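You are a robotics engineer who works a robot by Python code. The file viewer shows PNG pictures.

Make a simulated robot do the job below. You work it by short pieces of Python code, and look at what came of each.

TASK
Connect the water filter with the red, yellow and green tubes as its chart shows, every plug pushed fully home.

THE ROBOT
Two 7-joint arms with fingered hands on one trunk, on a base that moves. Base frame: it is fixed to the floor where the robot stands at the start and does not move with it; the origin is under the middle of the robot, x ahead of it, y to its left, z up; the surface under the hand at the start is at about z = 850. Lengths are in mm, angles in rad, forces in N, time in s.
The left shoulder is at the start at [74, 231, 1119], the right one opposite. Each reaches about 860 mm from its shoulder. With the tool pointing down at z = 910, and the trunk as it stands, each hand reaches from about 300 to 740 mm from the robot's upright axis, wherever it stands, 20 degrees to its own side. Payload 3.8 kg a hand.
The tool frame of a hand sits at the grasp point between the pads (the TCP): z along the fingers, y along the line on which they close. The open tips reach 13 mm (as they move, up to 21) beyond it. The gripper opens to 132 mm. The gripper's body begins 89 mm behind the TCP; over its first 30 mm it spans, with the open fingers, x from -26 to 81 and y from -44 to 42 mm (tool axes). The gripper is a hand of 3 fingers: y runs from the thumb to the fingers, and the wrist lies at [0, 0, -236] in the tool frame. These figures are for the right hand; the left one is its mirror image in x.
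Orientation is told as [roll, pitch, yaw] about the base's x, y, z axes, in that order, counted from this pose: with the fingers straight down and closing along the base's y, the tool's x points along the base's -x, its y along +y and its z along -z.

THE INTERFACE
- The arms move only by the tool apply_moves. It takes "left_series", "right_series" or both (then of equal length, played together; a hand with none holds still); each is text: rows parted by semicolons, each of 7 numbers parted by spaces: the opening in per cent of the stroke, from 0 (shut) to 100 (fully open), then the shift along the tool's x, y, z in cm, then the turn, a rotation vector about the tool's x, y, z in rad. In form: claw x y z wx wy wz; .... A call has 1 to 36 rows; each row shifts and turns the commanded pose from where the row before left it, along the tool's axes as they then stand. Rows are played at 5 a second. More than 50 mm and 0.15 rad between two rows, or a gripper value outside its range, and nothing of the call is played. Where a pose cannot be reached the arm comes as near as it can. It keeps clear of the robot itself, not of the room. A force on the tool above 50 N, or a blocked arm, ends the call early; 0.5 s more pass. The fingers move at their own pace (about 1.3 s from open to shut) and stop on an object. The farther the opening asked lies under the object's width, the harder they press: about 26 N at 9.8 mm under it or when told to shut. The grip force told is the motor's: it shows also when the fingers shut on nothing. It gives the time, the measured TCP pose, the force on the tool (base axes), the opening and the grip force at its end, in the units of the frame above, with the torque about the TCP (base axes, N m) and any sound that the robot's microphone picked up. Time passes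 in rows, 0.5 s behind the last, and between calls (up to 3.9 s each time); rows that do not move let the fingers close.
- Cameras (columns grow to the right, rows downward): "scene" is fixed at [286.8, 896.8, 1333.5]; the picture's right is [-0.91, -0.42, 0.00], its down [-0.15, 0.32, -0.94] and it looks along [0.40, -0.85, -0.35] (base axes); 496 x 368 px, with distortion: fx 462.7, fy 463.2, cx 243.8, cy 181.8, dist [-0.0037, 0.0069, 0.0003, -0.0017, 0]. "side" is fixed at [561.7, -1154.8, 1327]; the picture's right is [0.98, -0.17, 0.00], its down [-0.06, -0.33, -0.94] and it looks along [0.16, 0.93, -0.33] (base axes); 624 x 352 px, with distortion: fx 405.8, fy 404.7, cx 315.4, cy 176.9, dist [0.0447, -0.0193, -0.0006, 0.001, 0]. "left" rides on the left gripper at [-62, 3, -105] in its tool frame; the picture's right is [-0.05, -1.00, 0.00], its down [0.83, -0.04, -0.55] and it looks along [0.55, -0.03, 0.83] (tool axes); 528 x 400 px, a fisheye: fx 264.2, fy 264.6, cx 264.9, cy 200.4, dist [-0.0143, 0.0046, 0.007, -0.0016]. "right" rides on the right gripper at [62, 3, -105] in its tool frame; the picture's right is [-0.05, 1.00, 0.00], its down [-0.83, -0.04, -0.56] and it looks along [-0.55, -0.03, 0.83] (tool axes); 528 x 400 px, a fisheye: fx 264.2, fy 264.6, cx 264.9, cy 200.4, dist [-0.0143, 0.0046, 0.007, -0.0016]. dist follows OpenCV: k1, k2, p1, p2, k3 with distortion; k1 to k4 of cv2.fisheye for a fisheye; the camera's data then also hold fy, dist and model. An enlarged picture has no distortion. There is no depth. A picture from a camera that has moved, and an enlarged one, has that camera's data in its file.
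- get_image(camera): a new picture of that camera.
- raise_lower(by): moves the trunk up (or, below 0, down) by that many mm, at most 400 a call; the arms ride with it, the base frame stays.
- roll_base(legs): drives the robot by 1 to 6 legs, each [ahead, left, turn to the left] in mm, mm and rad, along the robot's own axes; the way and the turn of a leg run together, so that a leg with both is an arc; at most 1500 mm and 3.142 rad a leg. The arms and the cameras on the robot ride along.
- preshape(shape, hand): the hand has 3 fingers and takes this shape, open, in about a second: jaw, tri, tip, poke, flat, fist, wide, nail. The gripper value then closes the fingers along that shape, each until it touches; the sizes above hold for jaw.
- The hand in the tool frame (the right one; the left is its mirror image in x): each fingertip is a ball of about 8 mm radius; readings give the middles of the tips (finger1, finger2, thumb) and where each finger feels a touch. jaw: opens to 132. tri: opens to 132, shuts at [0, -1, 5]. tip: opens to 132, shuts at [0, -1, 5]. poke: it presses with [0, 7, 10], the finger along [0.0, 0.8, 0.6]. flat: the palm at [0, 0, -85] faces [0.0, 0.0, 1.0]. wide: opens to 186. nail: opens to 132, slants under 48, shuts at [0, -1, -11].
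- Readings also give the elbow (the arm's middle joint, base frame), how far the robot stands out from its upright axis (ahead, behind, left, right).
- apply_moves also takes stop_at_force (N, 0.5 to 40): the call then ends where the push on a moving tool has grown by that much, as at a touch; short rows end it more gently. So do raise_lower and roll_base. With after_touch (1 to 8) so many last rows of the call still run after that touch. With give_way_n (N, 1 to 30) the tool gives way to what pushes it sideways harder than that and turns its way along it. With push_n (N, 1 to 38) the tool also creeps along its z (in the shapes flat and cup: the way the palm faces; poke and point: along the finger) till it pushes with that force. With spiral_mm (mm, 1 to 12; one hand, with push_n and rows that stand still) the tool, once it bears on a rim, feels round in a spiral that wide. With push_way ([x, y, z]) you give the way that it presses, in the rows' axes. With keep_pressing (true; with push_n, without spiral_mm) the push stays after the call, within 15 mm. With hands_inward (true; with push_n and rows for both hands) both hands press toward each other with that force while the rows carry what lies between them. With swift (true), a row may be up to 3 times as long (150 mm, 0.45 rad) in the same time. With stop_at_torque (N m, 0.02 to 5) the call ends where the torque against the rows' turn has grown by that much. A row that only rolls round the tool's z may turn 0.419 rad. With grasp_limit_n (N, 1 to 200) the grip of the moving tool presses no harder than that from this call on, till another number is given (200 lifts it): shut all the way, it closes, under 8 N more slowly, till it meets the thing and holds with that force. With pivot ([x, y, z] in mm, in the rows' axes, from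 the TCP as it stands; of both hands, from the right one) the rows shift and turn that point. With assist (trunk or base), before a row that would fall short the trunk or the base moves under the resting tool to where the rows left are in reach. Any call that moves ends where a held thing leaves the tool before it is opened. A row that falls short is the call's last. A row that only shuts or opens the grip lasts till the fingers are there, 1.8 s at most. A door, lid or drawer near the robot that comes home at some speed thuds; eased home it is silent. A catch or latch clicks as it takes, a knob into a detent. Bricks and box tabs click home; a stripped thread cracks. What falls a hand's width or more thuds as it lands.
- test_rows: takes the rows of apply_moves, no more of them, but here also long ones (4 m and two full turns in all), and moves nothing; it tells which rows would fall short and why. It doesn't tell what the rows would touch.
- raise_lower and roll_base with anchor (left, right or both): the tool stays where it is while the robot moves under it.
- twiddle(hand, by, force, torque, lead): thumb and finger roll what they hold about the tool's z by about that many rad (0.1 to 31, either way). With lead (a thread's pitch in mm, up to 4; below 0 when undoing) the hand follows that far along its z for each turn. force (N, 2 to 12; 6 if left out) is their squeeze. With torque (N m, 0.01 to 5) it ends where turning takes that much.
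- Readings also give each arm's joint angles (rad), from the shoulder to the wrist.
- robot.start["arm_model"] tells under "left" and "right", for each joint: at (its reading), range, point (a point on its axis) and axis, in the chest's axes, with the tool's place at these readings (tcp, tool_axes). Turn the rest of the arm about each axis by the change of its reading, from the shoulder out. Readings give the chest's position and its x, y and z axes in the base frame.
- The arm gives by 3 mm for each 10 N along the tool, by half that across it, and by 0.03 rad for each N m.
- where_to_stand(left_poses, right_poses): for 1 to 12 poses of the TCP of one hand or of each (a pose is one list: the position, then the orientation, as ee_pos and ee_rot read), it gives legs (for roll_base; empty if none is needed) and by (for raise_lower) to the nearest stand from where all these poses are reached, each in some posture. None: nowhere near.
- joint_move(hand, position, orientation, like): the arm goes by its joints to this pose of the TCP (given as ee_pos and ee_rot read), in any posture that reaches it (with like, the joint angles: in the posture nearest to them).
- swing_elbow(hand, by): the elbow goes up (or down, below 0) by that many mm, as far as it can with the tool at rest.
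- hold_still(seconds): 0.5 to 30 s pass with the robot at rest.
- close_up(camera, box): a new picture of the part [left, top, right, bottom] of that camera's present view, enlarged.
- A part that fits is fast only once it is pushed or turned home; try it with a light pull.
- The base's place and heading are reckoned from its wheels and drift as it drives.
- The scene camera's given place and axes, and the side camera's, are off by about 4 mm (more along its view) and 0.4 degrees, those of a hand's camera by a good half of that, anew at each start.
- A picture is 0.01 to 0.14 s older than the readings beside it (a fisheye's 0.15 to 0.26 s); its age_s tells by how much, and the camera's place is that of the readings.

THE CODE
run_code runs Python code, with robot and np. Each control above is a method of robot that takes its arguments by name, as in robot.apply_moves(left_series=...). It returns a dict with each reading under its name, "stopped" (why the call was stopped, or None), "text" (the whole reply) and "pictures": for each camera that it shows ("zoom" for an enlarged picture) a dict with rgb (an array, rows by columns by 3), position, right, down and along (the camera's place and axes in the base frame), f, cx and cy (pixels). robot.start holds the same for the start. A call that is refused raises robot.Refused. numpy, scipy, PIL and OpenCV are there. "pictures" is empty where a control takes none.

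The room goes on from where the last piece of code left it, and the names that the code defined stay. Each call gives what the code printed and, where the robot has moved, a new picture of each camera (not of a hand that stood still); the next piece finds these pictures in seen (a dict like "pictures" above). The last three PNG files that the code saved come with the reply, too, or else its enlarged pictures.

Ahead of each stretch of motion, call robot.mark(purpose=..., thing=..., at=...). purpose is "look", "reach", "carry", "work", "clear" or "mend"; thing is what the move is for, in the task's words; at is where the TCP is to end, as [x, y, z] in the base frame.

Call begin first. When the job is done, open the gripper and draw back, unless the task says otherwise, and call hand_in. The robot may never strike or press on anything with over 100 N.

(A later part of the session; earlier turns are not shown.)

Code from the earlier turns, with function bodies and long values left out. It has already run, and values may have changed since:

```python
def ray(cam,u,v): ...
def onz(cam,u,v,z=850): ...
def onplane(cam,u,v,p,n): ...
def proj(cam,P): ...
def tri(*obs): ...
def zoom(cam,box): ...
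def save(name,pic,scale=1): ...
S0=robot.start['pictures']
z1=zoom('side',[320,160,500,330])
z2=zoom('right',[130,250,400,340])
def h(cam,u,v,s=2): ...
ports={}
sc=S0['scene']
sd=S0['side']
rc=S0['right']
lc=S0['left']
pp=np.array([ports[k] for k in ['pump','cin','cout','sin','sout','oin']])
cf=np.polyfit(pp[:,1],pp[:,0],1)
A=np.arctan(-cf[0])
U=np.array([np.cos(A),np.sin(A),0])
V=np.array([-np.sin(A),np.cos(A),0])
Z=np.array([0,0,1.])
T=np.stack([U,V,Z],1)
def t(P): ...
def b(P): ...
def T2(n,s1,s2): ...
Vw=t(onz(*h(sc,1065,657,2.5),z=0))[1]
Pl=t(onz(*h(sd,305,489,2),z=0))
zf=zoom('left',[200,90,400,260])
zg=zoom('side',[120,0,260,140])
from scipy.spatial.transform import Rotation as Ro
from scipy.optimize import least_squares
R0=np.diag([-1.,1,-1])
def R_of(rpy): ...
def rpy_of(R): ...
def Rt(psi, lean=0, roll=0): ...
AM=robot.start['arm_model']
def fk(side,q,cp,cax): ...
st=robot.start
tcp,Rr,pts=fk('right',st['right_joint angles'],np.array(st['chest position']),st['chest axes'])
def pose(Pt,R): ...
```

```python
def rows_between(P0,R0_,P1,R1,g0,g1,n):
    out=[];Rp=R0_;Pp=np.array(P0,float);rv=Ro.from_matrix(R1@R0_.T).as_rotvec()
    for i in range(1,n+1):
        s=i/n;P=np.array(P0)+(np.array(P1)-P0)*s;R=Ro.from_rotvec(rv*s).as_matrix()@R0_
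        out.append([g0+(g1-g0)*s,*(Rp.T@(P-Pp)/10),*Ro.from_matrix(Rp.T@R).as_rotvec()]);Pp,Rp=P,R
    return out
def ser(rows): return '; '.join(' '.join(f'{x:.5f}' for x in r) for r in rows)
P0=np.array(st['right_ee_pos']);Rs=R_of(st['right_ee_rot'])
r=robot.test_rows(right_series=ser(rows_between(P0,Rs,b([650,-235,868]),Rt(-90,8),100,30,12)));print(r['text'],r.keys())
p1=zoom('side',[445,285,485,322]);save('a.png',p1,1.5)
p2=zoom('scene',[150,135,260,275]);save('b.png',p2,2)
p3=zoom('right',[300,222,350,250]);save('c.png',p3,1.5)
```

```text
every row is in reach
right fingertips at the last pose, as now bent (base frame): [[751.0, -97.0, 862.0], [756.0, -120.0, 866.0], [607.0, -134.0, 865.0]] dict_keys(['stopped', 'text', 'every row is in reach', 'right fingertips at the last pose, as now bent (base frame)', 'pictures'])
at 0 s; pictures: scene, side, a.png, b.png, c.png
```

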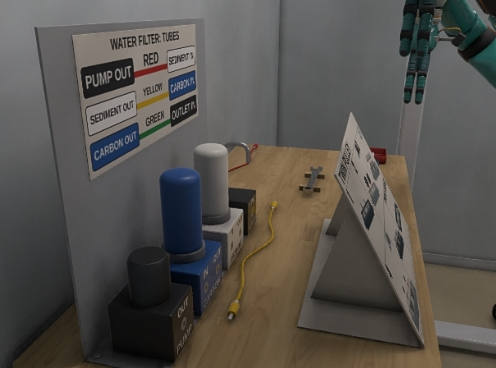

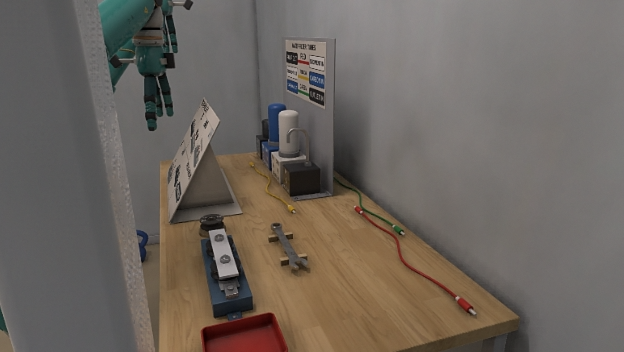

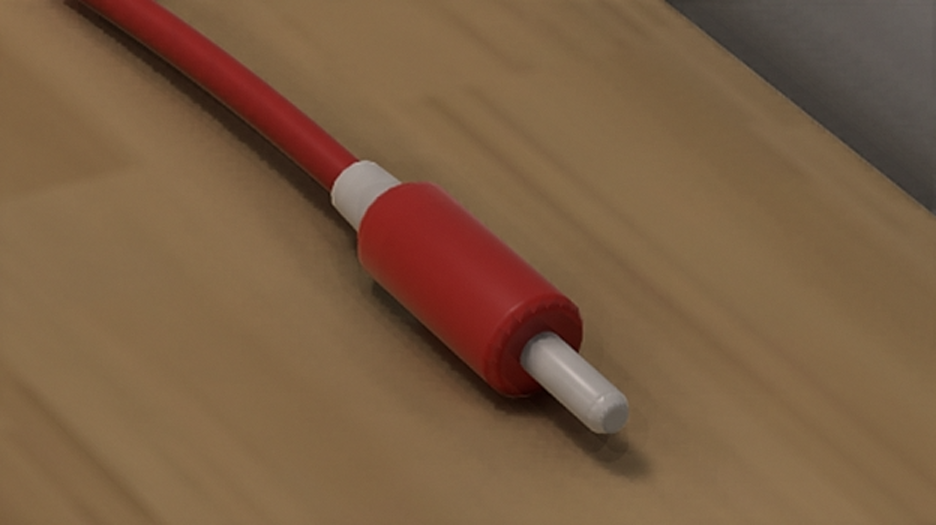

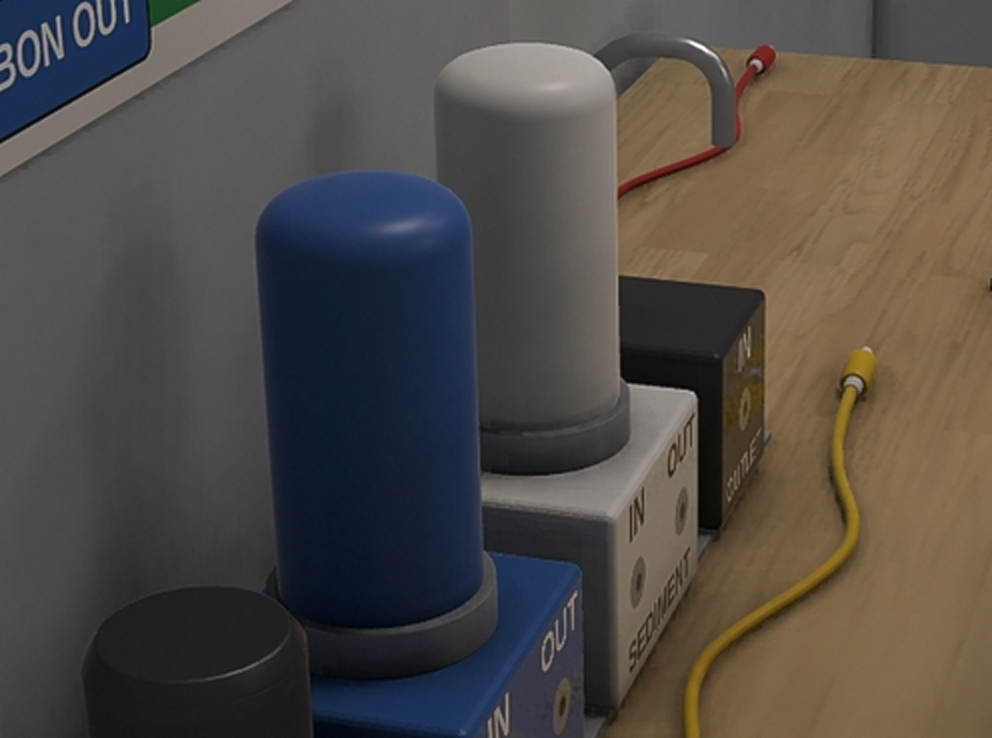

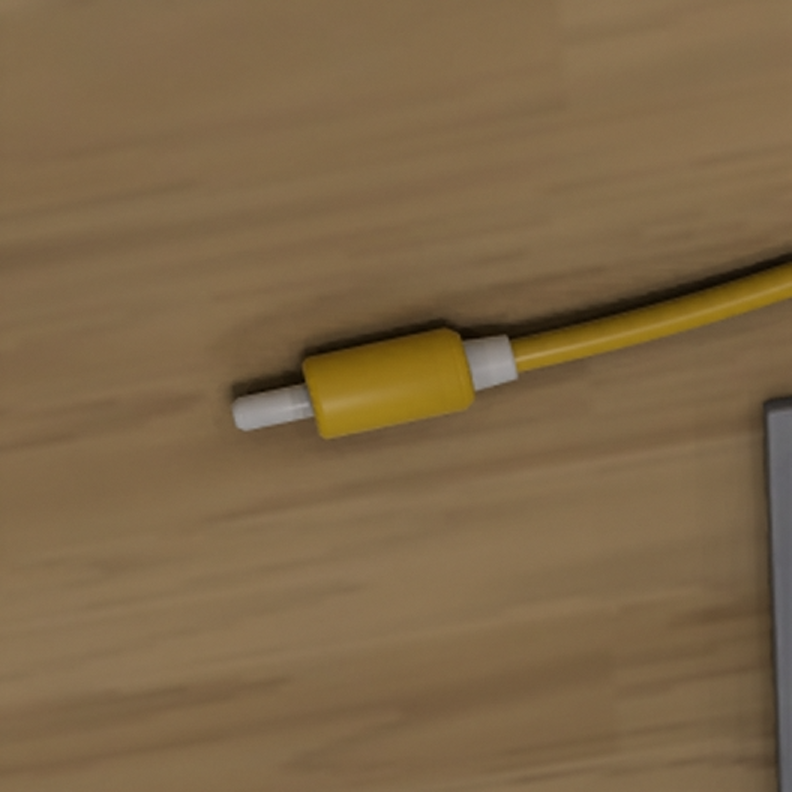

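```python
f=lambda u,v:t(onz(*h(p3,u,v,1.5),z=862))
tip,bf,br,nk=f(232,416),f(312,399),f(467,367),f(515,356)
print(tip,bf,br,nk,[np.linalg.norm(x-y) for x,y in[(tip,bf),(bf,br),(br,nk)]])
def width(cam,p,q,P,s):
    o,d1=ray(*h(cam,*p,s));o,d2=ray(*h(cam,*q,s));return np.linalg.norm(d1-d2)*np.linalg.norm(P-o)
Pm=b((bf+br)/2)
print('body',width(p3,(380,340),(396,425),Pm,1.5),'pin',width(p3,(270,391),(277,425),Pm,1.5),'neck',width(p3,(488,337),(497,385),Pm,1.5),'tube',width(p3,(556,331),(562,363),Pm,1.5))
f=lambda u,v:t(onz(*h(p1,u,v,1.5),z=862))
tip,bf,br,nk=f(612,415),f(541,349),f(401,226),f(352,184)
print(tip,bf,br,nk,[np.linalg.norm(x-y) for x,y in[(tip,bf),(bf,br),(br,nk)]])
print('body',width(p1,(500,236),(430,327),b((bf+br)/2),1.5))
for n,u,v,Vc in [('blue front',474,350,186),('blue back',262,350,186),('collar',497,590,186),('white front',617,250,36),('white back',437,250,36),('spout',733,120,-95),('spout end',722,145,-95),('spout top',660,33,-95)]:
    print(n,t(onplane(*h(p2,u,v,2),b([0,Vc,0]),V)))
# hand outline in the side view
for n,u,v in [('box',550,300),('palm',505,355),('palm',355,280),('flange',340,210),('flange',495,210),('cam',224,305),('forearm lo',320,195),('forearm hi',205,10),('forearm lo',225,290)]:
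    P=onplane(*h(zg,u,v,2),[0,-226 if n[0:2]!='fo' else -330,0],[0,1,0]);print(n,Rs.T@(P-P0))
```

```text
[ 637.3 -260.2  862. ] [ 636.5 -246.   862. ] [ 635.2 -218.9  862. ] [ 634.6 -210.5  862. ] [np.float64(14.211660988720608), np.float64(27.17145692934503), np.float64(8.36306515399254)]
body 14.90293891420705 pin 6.0160982768791955 neck 8.356587318935887 tube 5.543457636190474
[ 819.  -769.1  862. ] [ 819.4 -755.7  862. ] [ 819.1 -729.1  862. ] [ 818.8 -719.5  862. ] [np.float64(13.443449834394738), np.float64(26.631158762588488), np.float64(9.548722400529975)]
body 14.67160560717701
blue front [ 684.9  186.  1040.4]
blue back [ 756.2  186.  1032.4]
collar [679.9 186.  957.9]
white front [ 685.3   36.  1018.7]
white back [ 755.8   36.  1011.7]
spout [ 675.5  -95.  1029.3]
spout end [ 680.1  -95.  1018.1]
spout top [ 706.6  -95.  1064.1]
box [ -47.4    0.8 -123.6]
palm [ -26.7    0.7 -101.4]
palm [  29.     0.6 -132.3]
flange [  31.1    0.7 -159.7]
flange [ -29.5    0.8 -159.6]
cam [  81.2    0.5 -122.8]
forearm lo [  12.9 -103.2 -167.3]
forearm hi [  42.1 -103.1 -228.5]
forearm lo [  50.2 -103.4 -134.6]
at 0 s; pictures: none, as the robot has not moved
```

```python
for n,u,v in [('chest front',680,385),('chest FL',540,420),('chest FR',800,440),('chest L',488,510),('thigh L top',545,400),('thigh R top',732,385)]:
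    print(n,[onz(*h(lc,u,v,2.2),z=z).round() for z in (1100,1000,850,600)])
def chest(Ub,Vb,H,tilt=0.0,cx=0,cz=1181):
    Rh=Ro.from_euler('z',A+np.radians(H)).as_matrix();C=Rh@Ro.from_euler('y',tilt).as_matrix()
    return b([Ub,Vb,0])+Rh@np.array([cx,0,cz]),C.T
lo=np.array(AM['right']['range'])[:,0];hi=np.array(AM['right']['range'])[:,1]
def segd(p,q,r,s):
    a=np.linspace(0,1,25)[:,None];X=p+(q-p)*a;d=s-r
    k=np.clip((X-r)@d/(d@d),0,1)[:,None];return np.linalg.norm(X-(r+k*d),axis=1).min()
SG=(b([472,-205,1119]),b([472,224,1119]))
def clear(pts): return segd(pts[1],pts[3],*SG),segd(pts[3],pts[5],*SG)
def ik(P,R,cp,cax,ez,q0=None):
    q0=np.array(st['right_joint angles'] if q0 is None else q0)
    def res(q):
        p,Rr,pts=fk('right',q,cp,cax)
        return np.r_[p-P,200*Ro.from_matrix(Rr@R.T).as_rotvec(),0.03*(pts[3][2]-ez)]
    s=least_squares(res,np.clip(q0,lo+1e-3,hi-1e-3),bounds=(lo,hi));p,Rr,pts=fk('right',s.x,cp,cax)
    return s.x,np.linalg.norm(s.fun[:6]),pts
tasks=[('red',[812,-303,868],Rt(90,15)),('green',[852,-440,868],Rt(-90,15,0)),('green r',[852,-440,868],Rt(-90,15,10)),('pump',[652,314,905],Rt(0,15)),('cin',[652,216,905],Rt(0,15)),('sin',[652,66,905],Rt(0,15)),('oin',[652,-95,905],Rt(0,15)),('yL',[620,212,868],Rt(90,15)),('tail',[585,-70,868],Rt(-90,15))]
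for stand in [(120,0,45),(120,0,30)]:
  print(stand);cp,cax=chest(*stand)
  for n,P,R in tasks:
    for ez in (1150,1300):
        q,e,pts=ik(b(P),R,cp,cax,ez)
        print(f'{n:8s} err {e:5.1f} q',' '.join(f'{x:5.2f}' for x in q),'elbow',t(pts[3]).round(),'clear',np.round(clear(pts)))
```

```text
chest front [array([ 272.,   47., 1100.]), array([ 219.,   26., 1000.]), array([141.,  -7., 850.]), array([ 10., -62., 600.])]
chest FL [array([ 245.,  124., 1100.]), array([ 183.,  130., 1000.]), array([ 90., 138., 850.]), array([-65., 152., 600.])]
chest FR [array([ 240.,  -33., 1100.]), array([ 176.,  -84., 1000.]), array([  80., -159.,  850.]), array([ -79., -286.,  600.])]
chest L [array([ 176.,  157., 1100.]), array([  89.,  174., 1000.]), array([-41., 200., 850.]), array([-257.,  243.,  600.])]
thigh L top [array([ 258.,  122., 1100.]), array([ 201.,  126., 1000.]), array([115., 133., 850.]), array([-28., 144., 600.])]
thigh R top [array([ 274.,   18., 1100.]), array([ 222.,  -15., 1000.]), array([145., -63., 850.]), array([  16., -144.,  600.])]
(120, 0, 45)
red      err   0.0 q -0.33  1.47  0.16  1.12  1.82 -1.34 -2.98 elbow [ 520. -399. 1150.] clear [108. 202.]
red      err   0.7 q -0.36  1.55  0.04  1.13  1.96 -1.25 -3.00 elbow [ 524. -396. 1172.] clear [111. 205.]
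green    err   0.0 q  0.06  1.49 -0.24  0.79  1.38 -1.40  0.08 elbow [ 559. -358. 1150.] clear [ 80. 178.]
green    err   0.1 q  1.29  1.58 -2.57  0.80  2.57 -0.94 -0.14 elbow [ 602. -290. 1234.] clear [ 97. 193.]
green r  err   0.0 q -0.33  1.47  0.14  1.08  1.28 -1.26  0.27 elbow [ 520. -399. 1150.] clear [108. 202.]
green r  err   0.0 q  1.47  1.76 -2.57  1.09  2.21 -0.70  0.13 elbow [ 573. -326. 1264.] clear [118. 214.]
pump     err   0.0 q  1.32  0.60 -1.21  1.27  1.18 -1.56  0.12 elbow [ 597.   16. 1150.] clear [ 51. 122.]
pump     err   0.0 q  1.90  0.50 -2.28  1.26  2.05 -0.90  0.10 elbow [ 543.   70. 1300.] clear [141. 124.]
cin      err   0.0 q  1.19  0.89 -1.17  1.70  1.18 -1.59  0.24 elbow [ 632.  -80. 1150.] clear [ 53. 120.]
cin      err   0.0 q  1.80  0.87 -2.06  1.70  1.61 -1.01  0.34 elbow [ 605.  -32. 1300.] clear [131. 120.]
sin      err   0.0 q  0.84  1.29 -0.91  2.13  1.16 -1.59  0.22 elbow [ 625. -231. 1150.] clear [ 49. 120.]
sin      err   0.0 q  1.75  1.33 -2.07  2.14  1.33 -1.05  0.40 elbow [ 621. -180. 1300.] clear [128. 120.]
oin      err   0.0 q -0.23  1.48  0.08  2.33  1.15 -1.51 -0.09 elbow [ 531. -388. 1150.] clear [100.  97.]
oin      err   0.0 q  2.08  1.90 -2.57  2.36  1.14 -1.04  0.10 elbow [ 547. -347. 1289.] clear [140. 118.]
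yL       err   0.0 q  1.09  1.07 -1.22  1.80  1.37 -1.15 -1.40 elbow [ 638. -143. 1150.] clear [ 52. 150.]
yL       err   0.0 q  1.80  0.98 -2.23  1.79  1.81 -0.53 -1.41 elbow [ 616.  -68. 1300.] clear [129. 148.]
tail     err   0.0 q  0.50  1.44 -0.75  2.26  1.37 -1.67  1.70 elbow [ 596. -303. 1150.] clear [ 54. 115.]
tail     err   0.0 q  1.78  1.47 -2.32  2.26  1.50 -1.09  1.78 elbow [ 612. -226. 1300.] clear [130. 115.]
(120, 0, 30)
red      err   0.0 q  0.63  1.39 -0.76  0.97  1.85 -1.34 -2.99 elbow [ 519. -395. 1150.] clear [128. 198.]
red      err   0.8 q  0.71  1.43 -0.94  0.98  1.95 -1.28 -3.00 elbow [ 522. -394. 1165.] clear [130. 201.]
green    err   0.0 q  0.95  1.22 -1.15  0.46  1.48 -1.36 -0.02 elbow [ 562. -328. 1150.] clear [ 86. 155.]
green    err   0.5 q  1.31  1.16 -2.57  0.47  2.66 -1.11 -0.15 elbow [ 578. -296. 1186.] clear [ 87. 155.]
green r  err   0.0 q  0.64  1.39 -0.78  0.92  1.30 -1.26  0.26 elbow [ 519. -395. 1150.] clear [128. 199.]
green r  err   0.1 q  1.51  1.34 -2.57  0.92  2.35 -0.77  0.11 elbow [ 560. -330. 1245.] clear [128. 198.]
pump     err   0.0 q  1.45  0.15 -1.18  0.79  1.12 -1.49 -0.15 elbow [ 515.   25. 1150.] clear [39. 53.]
pump     err   0.1 q  1.94 -0.01 -2.57  0.78  2.67 -0.94 -0.34 elbow [ 456.   77. 1257.] clear [138.  91.]
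cin      err   0.0 q  1.35  0.53 -1.24  1.38  1.17 -1.54  0.06 elbow [ 577.  -82. 1150.] clear [ 47. 109.]
cin      err   0.0 q  1.90  0.46 -2.14  1.37  1.89 -0.91  0.09 elbow [ 539.  -27. 1300.] clear [149. 118.]
sin      err   0.0 q  1.15  0.96 -1.16  1.89  1.16 -1.56  0.11 elbow [ 591. -233. 1150.] clear [ 48. 120.]
sin      err   0.0 q  1.79  0.95 -2.01  1.89  1.47 -1.00  0.26 elbow [ 582. -182. 1300.] clear [141. 120.]
oin      err   0.0 q  0.68  1.37 -0.77  2.18  1.16 -1.50 -0.11 elbow [ 526. -386. 1150.] clear [122.  95.]
oin      err   0.0 q  1.75  1.45 -2.10  2.19  1.28 -0.98  0.09 elbow [ 541. -338. 1300.] clear [158. 118.]
yL       err   0.0 q  1.29  0.71 -1.35  1.50  1.45 -1.14 -1.57 elbow [ 591. -142. 1150.] clear [ 48. 123.]
yL       err   0.0 q  1.88  0.55 -2.29  1.49  2.32 -0.50 -1.85 elbow [ 555.  -58. 1300.] clear [146. 134.]
tail     err   0.0 q  1.02  1.16 -1.20  2.05  1.38 -1.67  1.63 elbow [ 573. -303. 1150.] clear [ 73. 106.]
tail     err   0.0 q  1.78  1.08 -2.19  2.04  1.66 -1.07  1.66 elbow [ 579. -228. 1300.] clear [141. 112.]
at 0 s; pictures: none, as the robot has not moved
```

```python
last=dict(st)
def show(r,full=False):
    global last
    last.update({k:v for k,v in r.items() if k not in('pictures','text')})
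    R=R_of(last['right_ee_rot']);e=Ro.from_matrix(T.T@R@R0).as_euler('xyz',degrees=True)
    _,_,pts=fk('right',last['right_joint angles'],np.array(last['chest position']),last['chest axes'])
    print('t',last['t'],'stopped',r.get('stopped'),'| tcp',t(last['right_ee_pos']),'rpy',e,'F',t(last['right_contact_force']),'w',last['right_width'],'grip',last['right_finger_force'])
    print('   q',last['right_joint angles'],'elbow',t(last['right_elbow']).round(),'clear',np.round(clear(pts)),'tips',last['right_fingertips'])
    known=set(st.keys())
    ex={k:v for k,v in r.items() if k not in known}
    if ex: print('   ',ex)
    if full: print(r['text'])
robot.mark(purpose='reach',thing='red tube',at=[float(x) for x in b([812,-305,868])])
r=robot.raise_lower(by=85);show(r,True)
r=robot.preshape(shape='tri',hand='right');show(r)
```

```text
t 1.6 stopped None | tcp [ 336.1 -288.9 1232. ] rpy [  0.1   0.1 -10. ] F [-0.5 -0.2  0. ] w 131.9 grip 0.1
   q [1.915, 1.257, -1.002, 1.756, 2.077, -2.005, -0.476] elbow [ 156. -480. 1330.] clear [452. 382.] tips [[12.3, 74.7, 5.2], [-12.0, 74.0, 5.0], [-0.5, -75.2, 4.0]]
t: 1.6
left_ee_pos: [361.5, 105.3, 1359.7]
left_ee_rot: [-0.002, 0.005, -0.001]
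left_contact_force: [0.5, -0.4, -0.3]
left_torque: [-0.08, 0.04, 0.01]
left_width: 131.8
left_finger_force: 0.1
left_shape: jaw
left_fingertips: [[-12.1, 73.8, 4.5], [11.7, 73.9, 4.0], [0.3, -75.1, 4.4]]
left_joint angles: [2.499, 0.934, -1.447, 1.316, -0.794, 2.005, -0.489]
left_elbow: [216.4, 327.3, 1449.0]
right_ee_pos: [380.5, -227.2, 1232.0]
right_ee_rot: [0.001, 0.002, -0.003]
right_contact_force: [-0.5, -0.3, 0.0]
right_torque: [-0.02, 0.01, -0.02]
right_width: 131.9
right_finger_force: 0.1
right_shape: jaw
right_fingertips: [[12.3, 74.7, 5.2], [-12.0, 74.0, 5.0], [-0.5, -75.2, 4.0]]
right_joint angles: [1.915, 1.257, -1.002, 1.756, 2.077, -2.005, -0.476]
right_elbow: [235.5, -446.6, 1329.9]
trunk travel left (down, up): [-479.0, 3.0]
robot x, y, heading: [1.5, 3.0, -0.002]
stands out: [448.0, 280.0, 395.0, 519.0]
chest position: [-14.2, -0.5, 1181.2]
chest axes: [[0.9908, 0.0, -0.1352], [0.0, 1.0, 0.0001], [0.1352, -0.0001, 0.9908]]
t 2.5 stopped None | tcp [ 334.  -287.8 1233.3] rpy [ 0.2 -0.2 -9.9] F [0.2 0.5 0. ] w 131.9 grip 0.1
   q [1.918, 1.26, -1.0, 1.761, 2.077, -2.005, -0.475] elbow [ 152. -482. 1332.] clear [455. 386.] tips [[12.3, 74.7, 5.2], [-12.0, 74.0, 5.0], [-0.5, -75.2, 4.0]]
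at 2 s; pictures: scene, right, left, side
```

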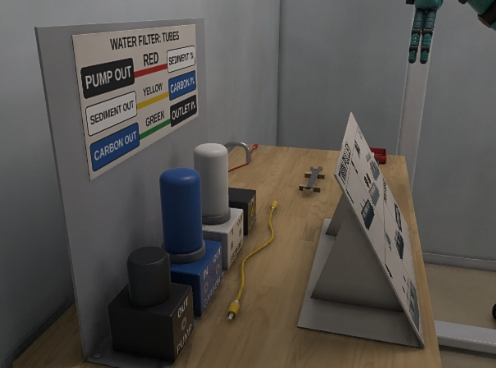

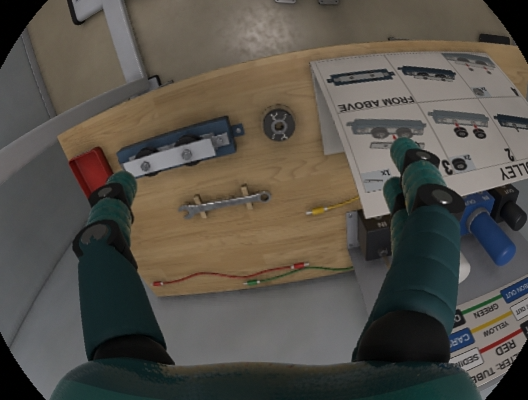

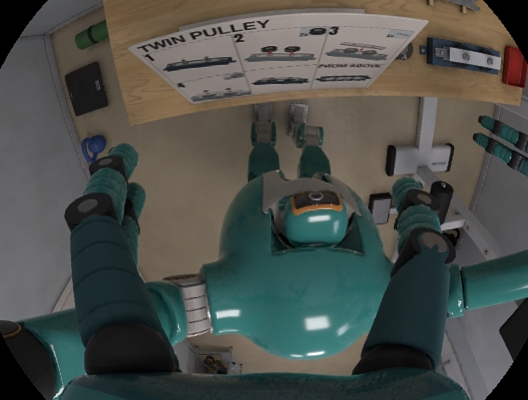

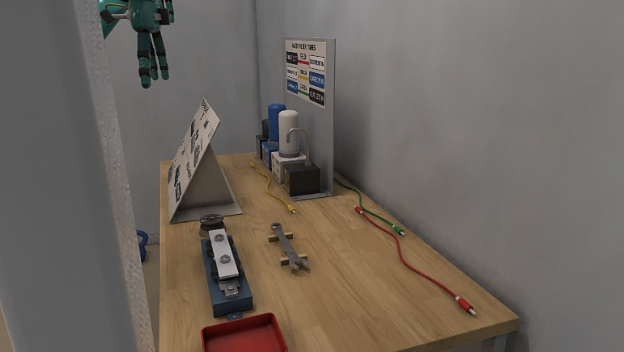

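```python
lc2=seen['left'];rc2=seen['right']
for u,v in [(300,173),(262,177),(235,195),(220,230),(340,178),(365,195),(380,225),(248,178),(330,176)]:
    print((u,v),[onz(lc2,u,v,z=z).round() for z in (1100,1000,850,700)])
print('red plug',tri((p3 and z2,328,237),(rc2,299,266)))
zl=zoom('left',[210,90,400,240]);save('a.png',zl,1.5)
def chestU(Ub,Vb,H): return chest(Ub,Vb,H,tilt=0.1356,cx=-15.7,cz=1181)
for stand,sel in [((115,-120,45),['red','green','oin','sin']),((115,10,45),['pump','cin','sin','yL','tail'])]:
  print(stand);cp,cax=chestU(*stand)
  for n,P,R in tasks:
    if n not in sel: continue
    for ez in (1150,1300):
        q,e,pts=ik(b(P),R,cp,cax,ez)
        print(f'{n:8s} err {e:5.1f} q',' '.join(f'{x:5.2f}' for x in q),'elbow',t(pts[3]).round(),'sh',t(pts[1]).round(),'clear',np.round(clear(pts)))
```

```text
(300, 173) [array([ 230.,   42., 1100.]), array([ 179.,   24., 1000.]), array([102.,  -3., 850.]), array([ 25., -30., 700.])]
(262, 177) [array([ 220.,  101., 1100.]), array([ 166.,   99., 1000.]), array([ 84.,  97., 850.]), array([  3.,  94., 700.])]
(235, 195) [array([ 184.,  144., 1100.]), array([ 120.,  154., 1000.]), array([ 24., 169., 850.]), array([-72., 183., 700.])]
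(220, 230) [array([ 107.,  173., 1100.]), array([  22.,  190., 1000.]), array([-106.,  217.,  850.]), array([-233.,  243.,  700.])]
(340, 178) [array([ 226.,  -25., 1100.]), array([ 173.,  -62., 1000.]), array([  94., -116.,  850.]), array([  15., -171.,  700.])]
(365, 195) [array([ 196.,  -78., 1100.]), array([ 135., -129., 1000.]), array([  44., -205.,  850.]), array([ -47., -281.,  700.])]
(380, 225) [array([ 131., -129., 1100.]), array([  52., -194., 1000.]), array([ -66., -291.,  850.]), array([-183., -389.,  700.])]
(248, 178) [array([ 217.,  123., 1100.]), array([ 162.,  127., 1000.]), array([ 79., 134., 850.]), array([ -3., 140., 700.])]
(330, 176) [array([ 228.,   -7., 1100.]), array([ 176.,  -39., 1000.]), array([ 98., -87., 850.]), array([  20., -134.,  700.])]
red plug (array([ 864.3, -155. ,  849. ]), [1.88, 1.88])
(115, -120, 45)
red      err   0.0 q  0.10  1.50 -0.13  1.28  1.78 -1.27 -2.67 elbow [ 545. -487. 1150.] sh [ 291. -287. 1178.] clear [184. 287.]
red      err   0.1 q  1.67  1.72 -2.34  1.30  2.54 -0.84 -3.00 elbow [ 575. -427. 1267.] sh [ 301. -268. 1197.] clear [173. 281.]
green    err   0.0 q  0.39  1.49 -0.41  1.01  1.35 -1.48  0.40 elbow [ 568. -455. 1150.] sh [ 295. -283. 1179.] clear [168. 269.]
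green    err   0.1 q  1.67  1.54 -2.57  1.02  2.28 -0.96  0.26 elbow [ 599. -381. 1256.] sh [ 301. -268. 1197.] clear [157. 256.]
sin      err   0.0 q  1.28  1.00 -1.13  1.73  1.19 -1.58  0.20 elbow [ 621. -231. 1150.] sh [ 302. -271. 1190.] clear [ 66. 120.]
sin      err   0.0 q  1.94  0.98 -2.08  1.73  1.59 -1.00  0.31 elbow [ 596. -182. 1300.] sh [ 300. -267. 1202.] clear [135. 120.]
oin      err   0.0 q  0.79  1.39 -0.73  2.15  1.18 -1.56  0.13 elbow [ 600. -393. 1150.] sh [ 299. -277. 1182.] clear [139. 120.]
oin      err   0.0 q  1.92  1.48 -2.14  2.16  1.32 -1.03  0.32 elbow [ 599. -343. 1300.] sh [ 300. -267. 1202.] clear [162. 120.]
(115, 10, 45)
pump     err   0.0 q  1.45  0.65 -1.20  1.23  1.18 -1.55  0.08 elbow [ 583.   16. 1150.] sh [ 302. -139. 1193.] clear [ 47. 115.]
pump     err   0.0 q  2.05  0.52 -2.37  1.22  2.15 -0.88  0.01 elbow [ 524.   75. 1300.] sh [ 299. -137. 1204.] clear [146. 119.]
cin      err   0.0 q  1.32  0.95 -1.15  1.66  1.19 -1.58  0.19 elbow [ 618.  -81. 1150.] sh [ 302. -140. 1190.] clear [ 49. 120.]
cin      err   0.0 q  1.95  0.91 -2.10  1.66  1.65 -0.99  0.29 elbow [ 590.  -32. 1300.] sh [ 300. -137. 1202.] clear [134. 120.]
sin      err   0.0 q  0.93  1.33 -0.86  2.09  1.18 -1.57  0.17 elbow [ 610. -232. 1150.] sh [ 300. -145. 1184.] clear [ 46. 120.]
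sin      err   0.0 q  1.91  1.38 -2.11  2.10  1.36 -1.04  0.34 elbow [ 605. -182. 1300.] sh [ 300. -137. 1202.] clear [131. 120.]
yL       err   0.0 q  1.21  1.12 -1.19  1.76  1.40 -1.14 -1.45 elbow [ 623. -143. 1150.] sh [ 301. -141. 1188.] clear [ 49. 149.]
yL       err   0.0 q  1.95  1.02 -2.27  1.75  1.90 -0.52 -1.52 elbow [ 600.  -67. 1300.] sh [ 300. -137. 1202.] clear [133. 145.]
tail     err   0.0 q  0.57  1.47 -0.66  2.21  1.38 -1.67  1.65 elbow [ 581. -303. 1150.] sh [ 297. -150. 1180.] clear [ 56. 111.]
tail     err   0.0 q  1.96  1.51 -2.37  2.22  1.54 -1.08  1.72 elbow [ 595. -228. 1300.] sh [ 300. -137. 1202.] clear [133. 114.]
at 2 s; pictures: a.png
```

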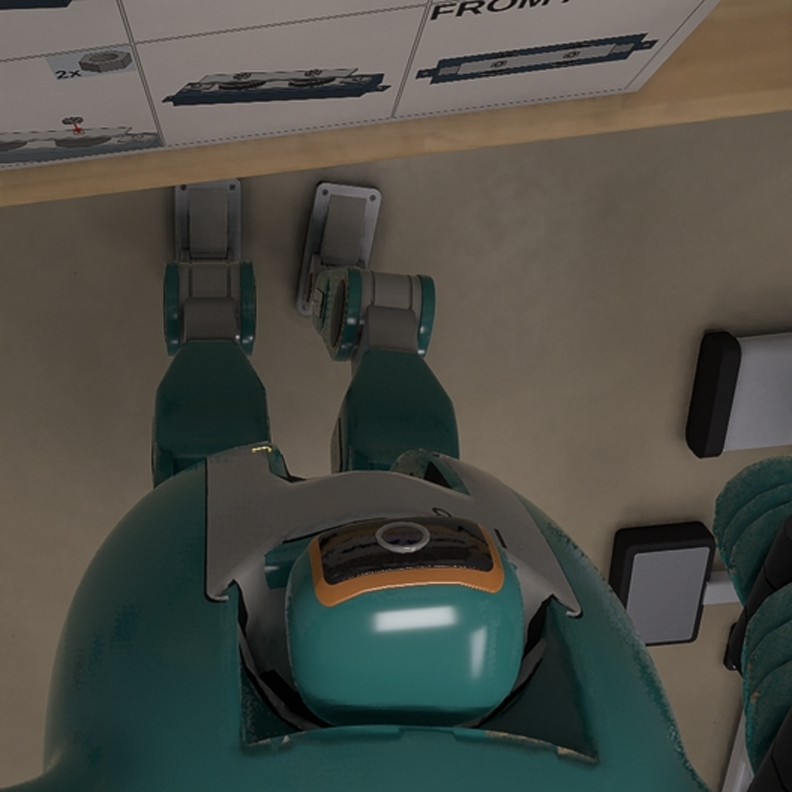

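```python
def leg_to(Ub,Vb,H):
    x,y,hd=last['robot x, y, heading'];g=b([Ub,Vb,0])[:2]-[x,y];th=A+np.radians(H)-hd
    a=hd+th/2;k=1 if abs(th)<1e-6 else (th/2)/np.sin(th/2)
    return [float(k*(np.cos(a)*g[0]+np.sin(a)*g[1])),float(k*(-np.sin(a)*g[0]+np.cos(a)*g[1])),float(th)]
L=leg_to(120,-120,45);print(L)
r=robot.roll_base(legs=[L]);show(r);print(last['robot x, y, heading'],t(last['robot x, y, heading']),last['left_ee_pos'])
```

```text
[78.56165082396143, -158.54650956765727, 0.9590650810129834]
t 5.7 stopped None | tcp [ 543.6  -14.8 1233.8] rpy [ 0.2 -0.2 45. ] F [-0.6 -0.4 -0.4] w 131.9 grip 0.0
   q [1.918, 1.26, -1.0, 1.761, 2.079, -2.005, -0.475] elbow [ 599. -276. 1333.] clear [158. 256.] tips [[12.3, 74.7, 5.2], [-12.0, 74.0, 5.0], [-0.5, -75.2, 4.0]]
[136.0, -94.2, 0.952] [ 117.9 -116.     1. ] [256.6, 251.9, 1361.4]
at 6 s; pictures: scene, right, left, side
```

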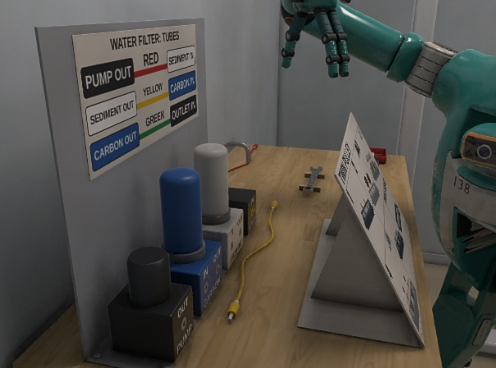

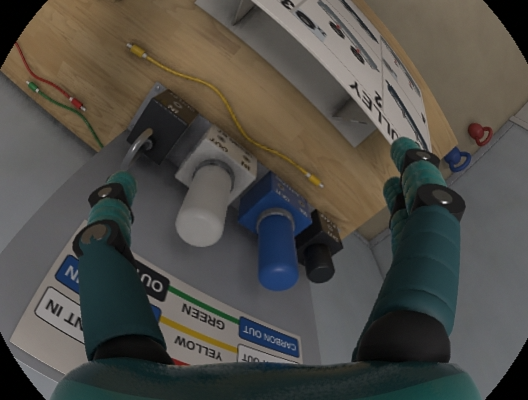

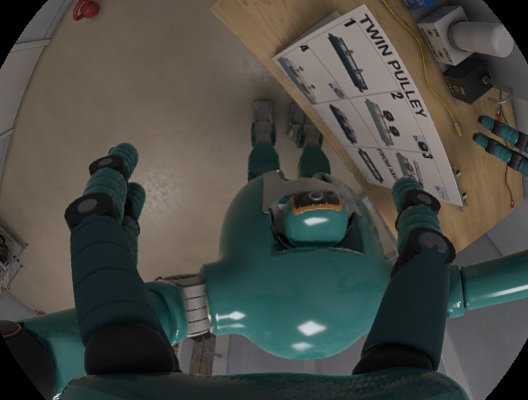

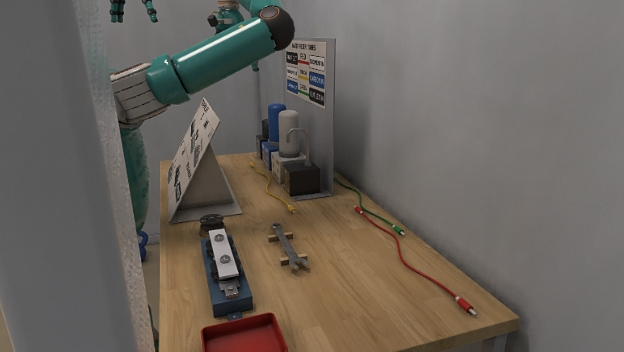

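```python
rc3=seen['right']
q1=zoom('right',[140,80,330,240]);save('a.png',q1,2)
q2=zoom('right',[15,60,115,140]);save('b.png',q2,1.5)
q3=zoom('side',[345,195,415,245]);save('c.png',q3,1.5)
for k in ['pump','cin','cout','sin','sout','oin']: print(k,proj(q1,ports[k])*2+.5)
```

```text
pump [1064.2  915.1]
cin [915.2 796.6]
cout [815.2 717.8]
sin [645.9 583.3]
sout [518.9 481.5]
oin [275.8 288.6]
at 6 s; pictures: a.png, b.png, c.png
```

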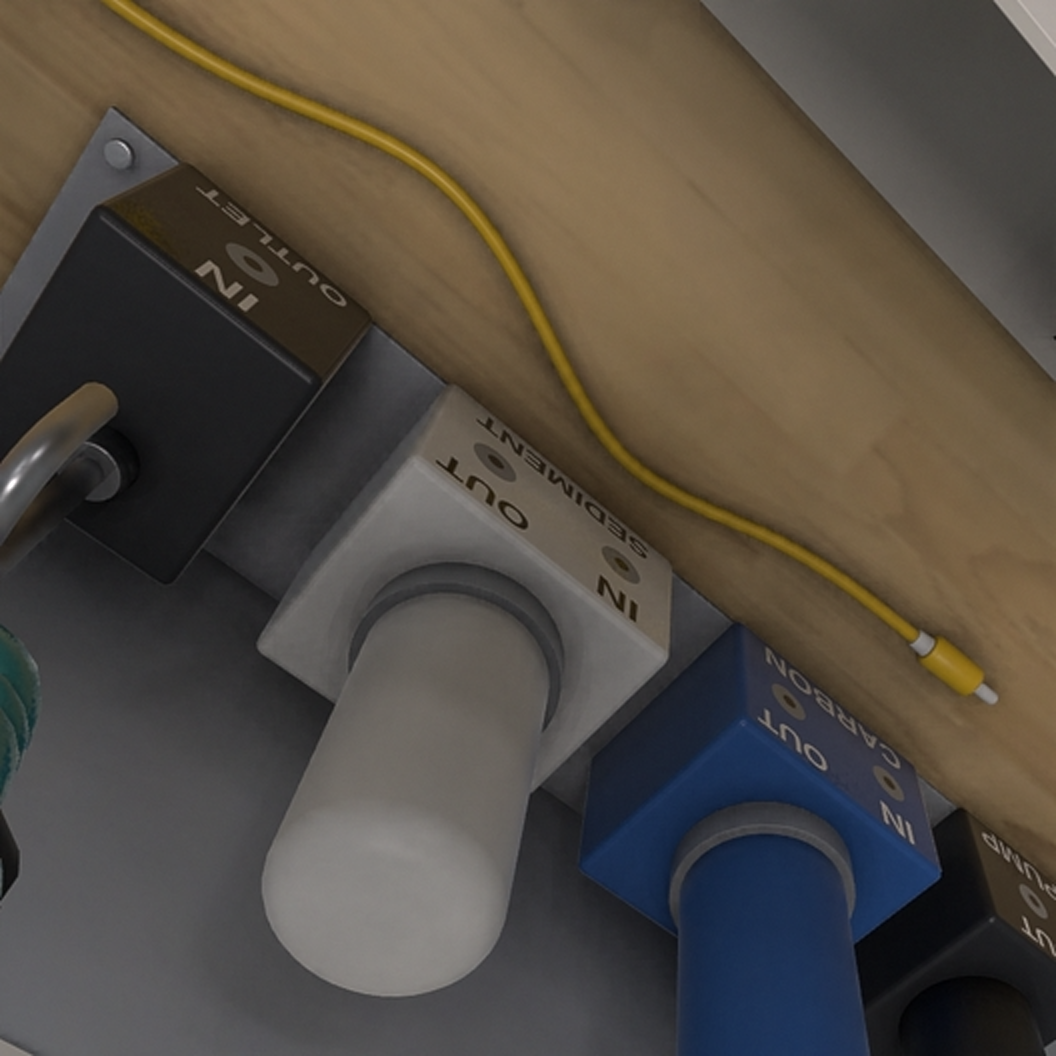

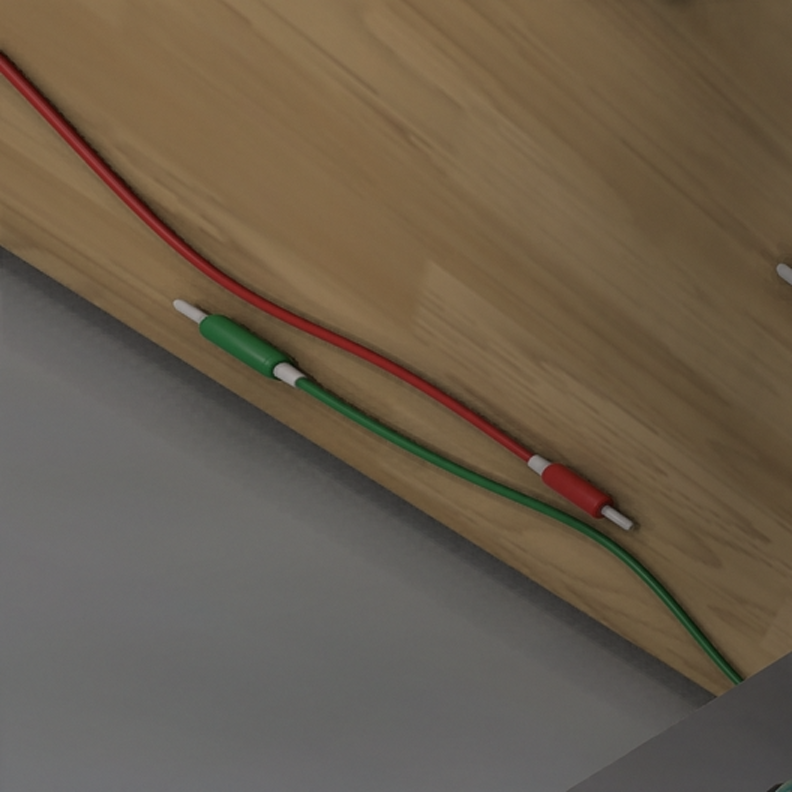

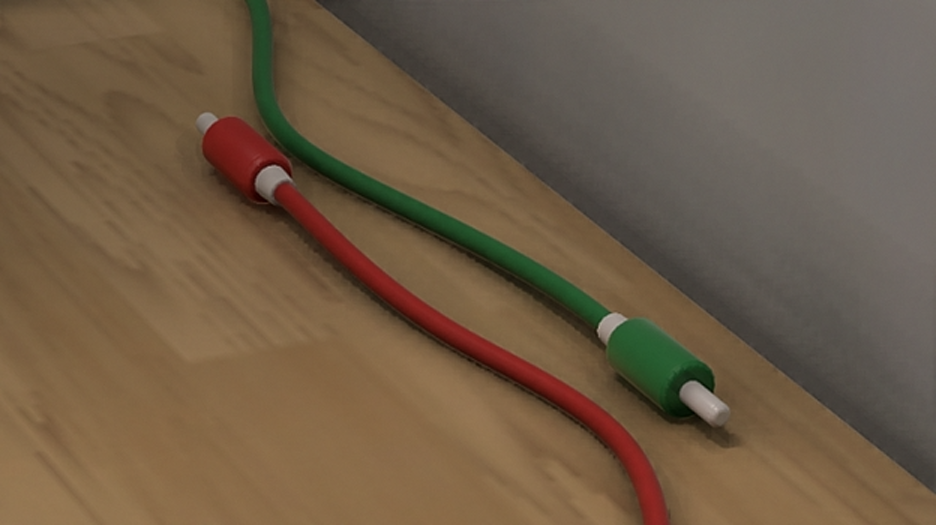

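```python
for k,u,v in [('pump',1033,901),('cin',889,781),('cout',789,701),('sin',621,565),('sout',495,461),('oin',251,264)]:
    print(k,t(onz(*h(q1,u,v,2),z=900))-t(ports[k]), t(onz(*h(q1,u,v,2),z=895))-t(ports[k]))
for zz in (857.5,862):
  print('z',zz)
  for k,u,v in [('red tip',636,528),('red bf',606,509),('red br',547,472),('red neck',532,462),('g',520,497),('g',550,511),('g',580,526),('g',605,541),('g',625,557),('green tip',175,302),('green bf',205,322),('green br',279,368),('green neck',298,380),('r',225,281),('r',260,303),('r',300,322),('r',340,341)]:
    print(k,t(onz(*h(q2,u,v,1.5),z=zz-(4.7 if len(k)==1 else 0))))
for k,u,v in [('red tip',204,119),('red br',268,178),('red neck',281,190),('g',268,108),('g',285,137),('g',315,159),('g',345,176),('green tip',719,415),('green bf',689,391),('green neck',611,325),('r',470,345),('r',540,382),('r',600,423)]:
    print('side',k,t(onz(*h(q3,u,v,1.5),z=862-(4.7 if len(k)==1 else 0))))
```

```text
pump [  4.1 -16.9  -0.1] [  6.1 -12.9  -5.1]
cin [  1.6 -14.5   0.6] [  3.6 -11.6  -4.4]
cout [  1.4 -13.4  -0.2] [  3.4 -11.1  -5.2]
sin [  0.5 -11.9  -0.1] [  2.5 -10.6  -5.1]
sout [ -0.6 -11.1   0.3] [  1.4 -10.5  -4.7]
oin [ -1.5 -10.2   0.3] [  0.5 -10.7  -4.7]
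z 857.5
red tip [ 818.1 -281.7  857.5]
red bf [ 818.7 -297.4  857.5]
red br [ 820.1 -327.1  857.5]
red neck [ 820.1 -334.5  857.5]
g [ 847.4 -337.6  852.8]
g [ 844.2 -323.1  852.8]
g [ 841.5 -308.1  852.8]
g [ 840.7 -295.   852.8]
g [ 842.4 -283.7  852.8]
green tip [ 859.  -484.3  857.5]
green bf [ 859.4 -472.6  857.5]
green br [ 858.7 -442.5  857.5]
green neck [ 858.6 -434.6  857.5]
r [ 835.3 -470.7  852.8]
r [ 834.7 -456.9  852.8]
r [ 830.9 -440.9  852.8]
r [ 827.1 -424.6  852.8]
z 862
red tip [ 815.1 -279.6  862. ]
red bf [ 815.7 -295.1  862. ]
red br [ 817.1 -324.6  862. ]
red neck [ 817.1 -331.9  862. ]
g [ 844.1 -335.   857.3]
g [ 840.9 -320.6  857.3]
g [ 838.3 -305.8  857.3]
g [ 837.5 -292.8  857.3]
g [ 839.2 -281.6  857.3]
green tip [ 855.6 -480.3  862. ]
green bf [ 856.  -468.7  862. ]
green br [ 855.3 -439.   862. ]
green neck [ 855.2 -431.   862. ]
r [ 832.1 -466.9  857.3]
r [ 831.6 -453.2  857.3]
r [ 827.8 -437.4  857.3]
r [ 824.  -421.2  857.3]
side red tip [ 820.6 -271.4  862. ]
side red br [ 820.1 -312.3  862. ]
side red neck [ 820.  -320.3  862. ]
side g [ 845.2 -260.8  857.3]
side g [ 840.9 -280.2  857.3]
side g [ 842.  -296.1  857.3]
side g [ 844.6 -308.7  857.3]
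side green tip [ 860.9 -468.8  862. ]
side green bf [ 860.7 -455.8  862. ]
side green neck [ 861.1 -418.9  862. ]
side r [ 828.3 -408.6  857.3]
side r [ 834.6 -431.8  857.3]
side r [ 837.6 -455.1  857.3]
at 6 s; pictures: none, as the robot has not moved
```

```python
from scipy.interpolate import CubicSpline, PchipInterpolator
from scipy.spatial.transform import Slerp
def cur(): return np.array(last['right_ee_pos'],float),R_of(last['right_ee_rot'])
grip=[100.]
def plan(wps,step=40,astep=0.13,gs=None,start=None,minrows=2):
    """wps: list of (table pos, R, opening %); smooth path with eased ends"""
    P0,Rs=start if start else cur()
    Ps=[P0]+[b(w[0]) for w in wps];Rs_=[Rs]+[w[1] for w in wps];G=[grip[0]]+[w[2] for w in wps]
    d=[max(np.linalg.norm(Ps[i+1]-Ps[i])/step,Ro.from_matrix(Rs_[i].T@Rs_[i+1]).magnitude()/astep,1e-3) for i in range(len(wps))]
    s=np.r_[0,np.cumsum(d)];sp=PchipInterpolator(s,np.array(Ps)) if len(s)>2 else (lambda x:Ps[0]+(Ps[1]-Ps[0])*x/s[1])
    sl=Slerp(s,Ro.from_matrix(np.array(Rs_)))
    n=max(minrows,int(np.ceil(s[-1]))+2)
    while True:
        w=np.ones(n)
        if n>=4: w[0]=.45;w[-1]=.3;w[-2]=.7
        x=np.clip(np.cumsum(w)/w.sum()*s[-1],0,s[-1]);rows=[];Pp,Rp=P0,Rs;ok=True;tr=[]
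        for xi in x:
            P=sp(xi);R=sl(xi).as_matrix();dp=Rp.T@(P-Pp);dr=Ro.from_matrix(Rp.T@R).as_rotvec()
            if np.linalg.norm(dp)>min(49,step*1.25) or np.linalg.norm(dr)>0.148: ok=False
            rows.append([float(np.interp(xi,s,G)),*(dp/10),*dr]);Pp,Rp=P,R;tr.append(t(P))
        if ok: return rows,np.array(tr)
        n+=1
def go(wps,test=True,**kw):
    pk={k:kw.pop(k) for k in ('step','astep','start','minrows') if k in kw}
    rows,tr=plan(wps,**pk)
    assert len(rows)<=36,len(rows)
    if test:
        r=robot.test_rows(right_series=ser(rows))
        if 'every row is in reach' not in r['text']: print('NOT RUN',r['text']);return None
    r=robot.apply_moves(right_series=ser(rows),**kw);grip[0]=rows[-1][0];show(r);return r
def pct(mm): return mm/1.32
wps=[([615,-200,1175],Rt(60,8),70),([725,-305,1050],Rt(80,14),35),([812,-316,925],Rt(92,15),pct(24))]
rows,tr=plan(wps);print(tr)
r=go(wps)
```

```text
[[ 547.8  -33.3 1231.6]
 [ 558.4  -72.9 1224.5]
 [ 570.5 -110.1 1214.6]
 [ 584.2 -144.3 1202.5]
 [ 599.5 -175.  1188.7]
 [ 616.3 -201.9 1173.9]
 [ 635.2 -228.1 1155.5]
 [ 656.  -254.2 1132.7]
 [ 678.2 -277.6 1106.7]
 [ 701.1 -295.4 1079. ]
 [ 724.2 -304.9 1051. ]
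 [ 746.8 -308.7 1022.3]
 [ 769.  -312.1  991.5]
 [ 790.7 -314.7  959. ]
 [ 805.6 -315.8  935.3]
 [ 812.  -316.   925. ]]
t 9.4 stopped None | tcp [ 811.3 -316.8  922.9] rpy [  0.2 -14.8  91.9] F [-0.1 -0.3  0.5] w 22.4 grip 0.2
   q [1.464, 1.864, -1.89, 1.347, 2.313, -1.035, -2.894] elbow [ 553. -461. 1274.] clear [182. 303.] tips [[11.9, 20.2, 4.6], [-11.3, 19.8, 4.2], [0.3, -20.4, 3.5]]
    {"right joints allow a turn about the tool's z of": [5.934, 0.0]}
at 9 s; pictures: scene, right, side
```

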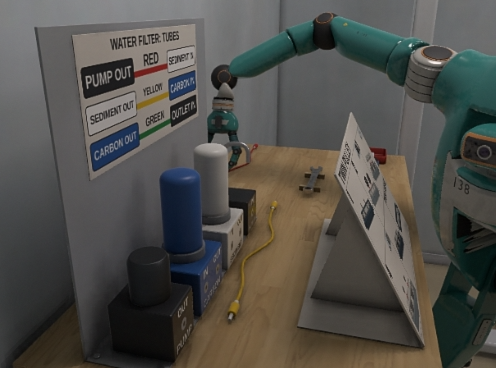

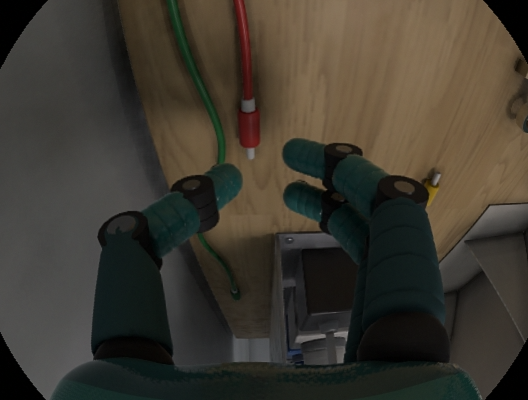

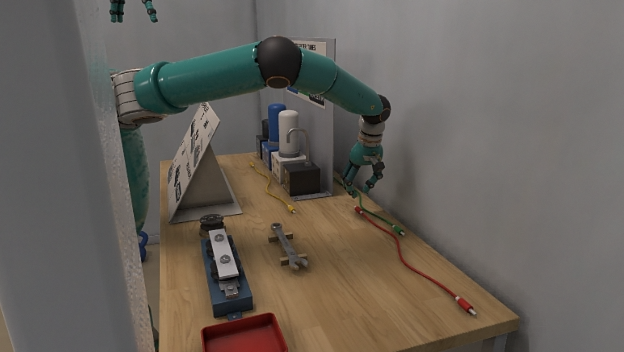

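```python
rc4=seen['right']
g1=zoom('right',[195,80,305,190]);save('a.png',g1,1.5)
for u,v in [(112,0),(128,75),(150,150),(232,335)]: print('edge',t(onz(rc4,u,v,z=850)))
print('green far plug',t(onz(rc4,236,293,z=857)))
print('board edge',t(onz(rc4,274,234,z=852)))
```

```text
edge [ 899.2 -405.6  850. ]
edge [ 900.6 -352.5  850. ]
edge [ 902.2 -287.4  850. ]
edge [912.3 330.2 850. ]
green far plug [860.7 -16.6 857. ]
board edge [ 803.3 -172.3  852. ]
at 9 s; pictures: a.png
```

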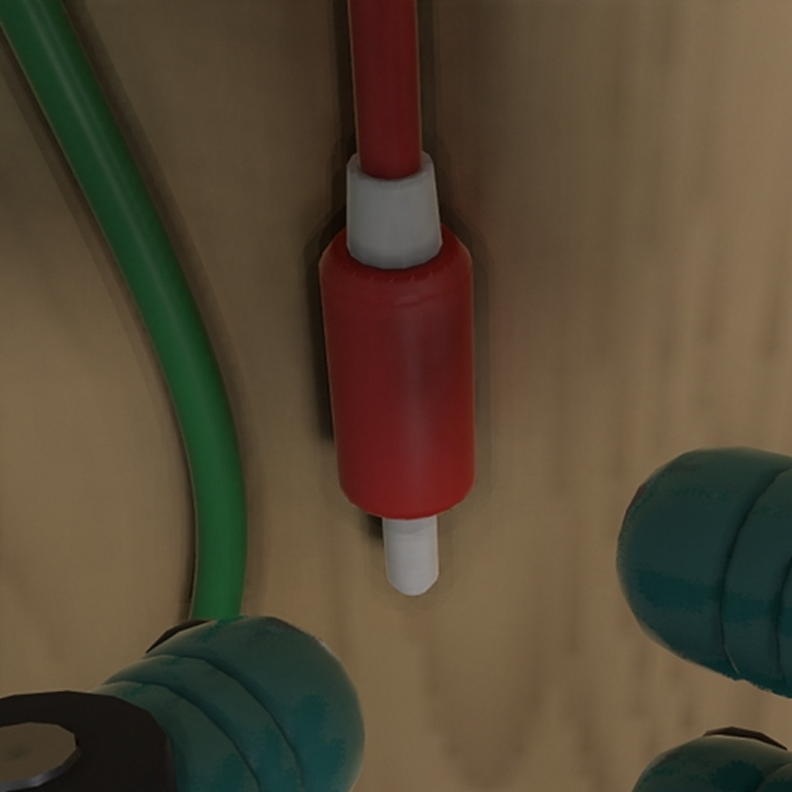

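```python
for k,u,v in [('tip',412,583),('bf',407,492),('br',395,250),('neck end',390,160),('g',218,560),('g',216,450),('g',190,340),('g',150,250)]:
    print(k,t(onz(*h(g1,u,v,1.5),z=857.5-(4.7 if len(k)==1 else 0))))
print('dia',width(g1,(330,375),(474,370),onz(*h(g1,402,372,1.5),z=857.5),1.5))
print(tri(h(g1,412,583,1.5),h(q2,634,527,1.5)),tri(h(g1,390,160,1.5),h(q2,532,462,1.5)))
r=robot.preshape(shape='tip',hand='right');show(r)
```

```text
tip [ 821.7 -280.   857.5]
bf [ 821.5 -292.6  857.5]
br [ 820.9 -320.7  857.5]
neck end [ 820.8 -329.5  857.5]
g [ 844.1 -280.2  852.8]
g [ 842.2 -295.2  852.8]
g [ 842.9 -308.7  852.8]
g [ 845.3 -318.7  852.8]
dia 14.60666778012968
(array([ 856. , -137.7,  858.2]), [1.95, 1.95]) (array([ 864. , -187.3,  860.9]), [1.46, 1.46])
t 10.3 stopped None | tcp [ 811.1 -317.1  922.9] rpy [  0.1 -14.8  91.7] F [-0.3  0.1  0. ] w 131.1 grip 0.0
   q [1.464, 1.866, -1.89, 1.351, 2.311, -1.031, -2.89] elbow [ 548. -465. 1271.] clear [182. 304.] tips [[12.9, 72.3, 6.2], [-11.9, 72.3, 6.0], [0.2, -72.9, 4.5]]
at 10 s; pictures: scene, right, side
```

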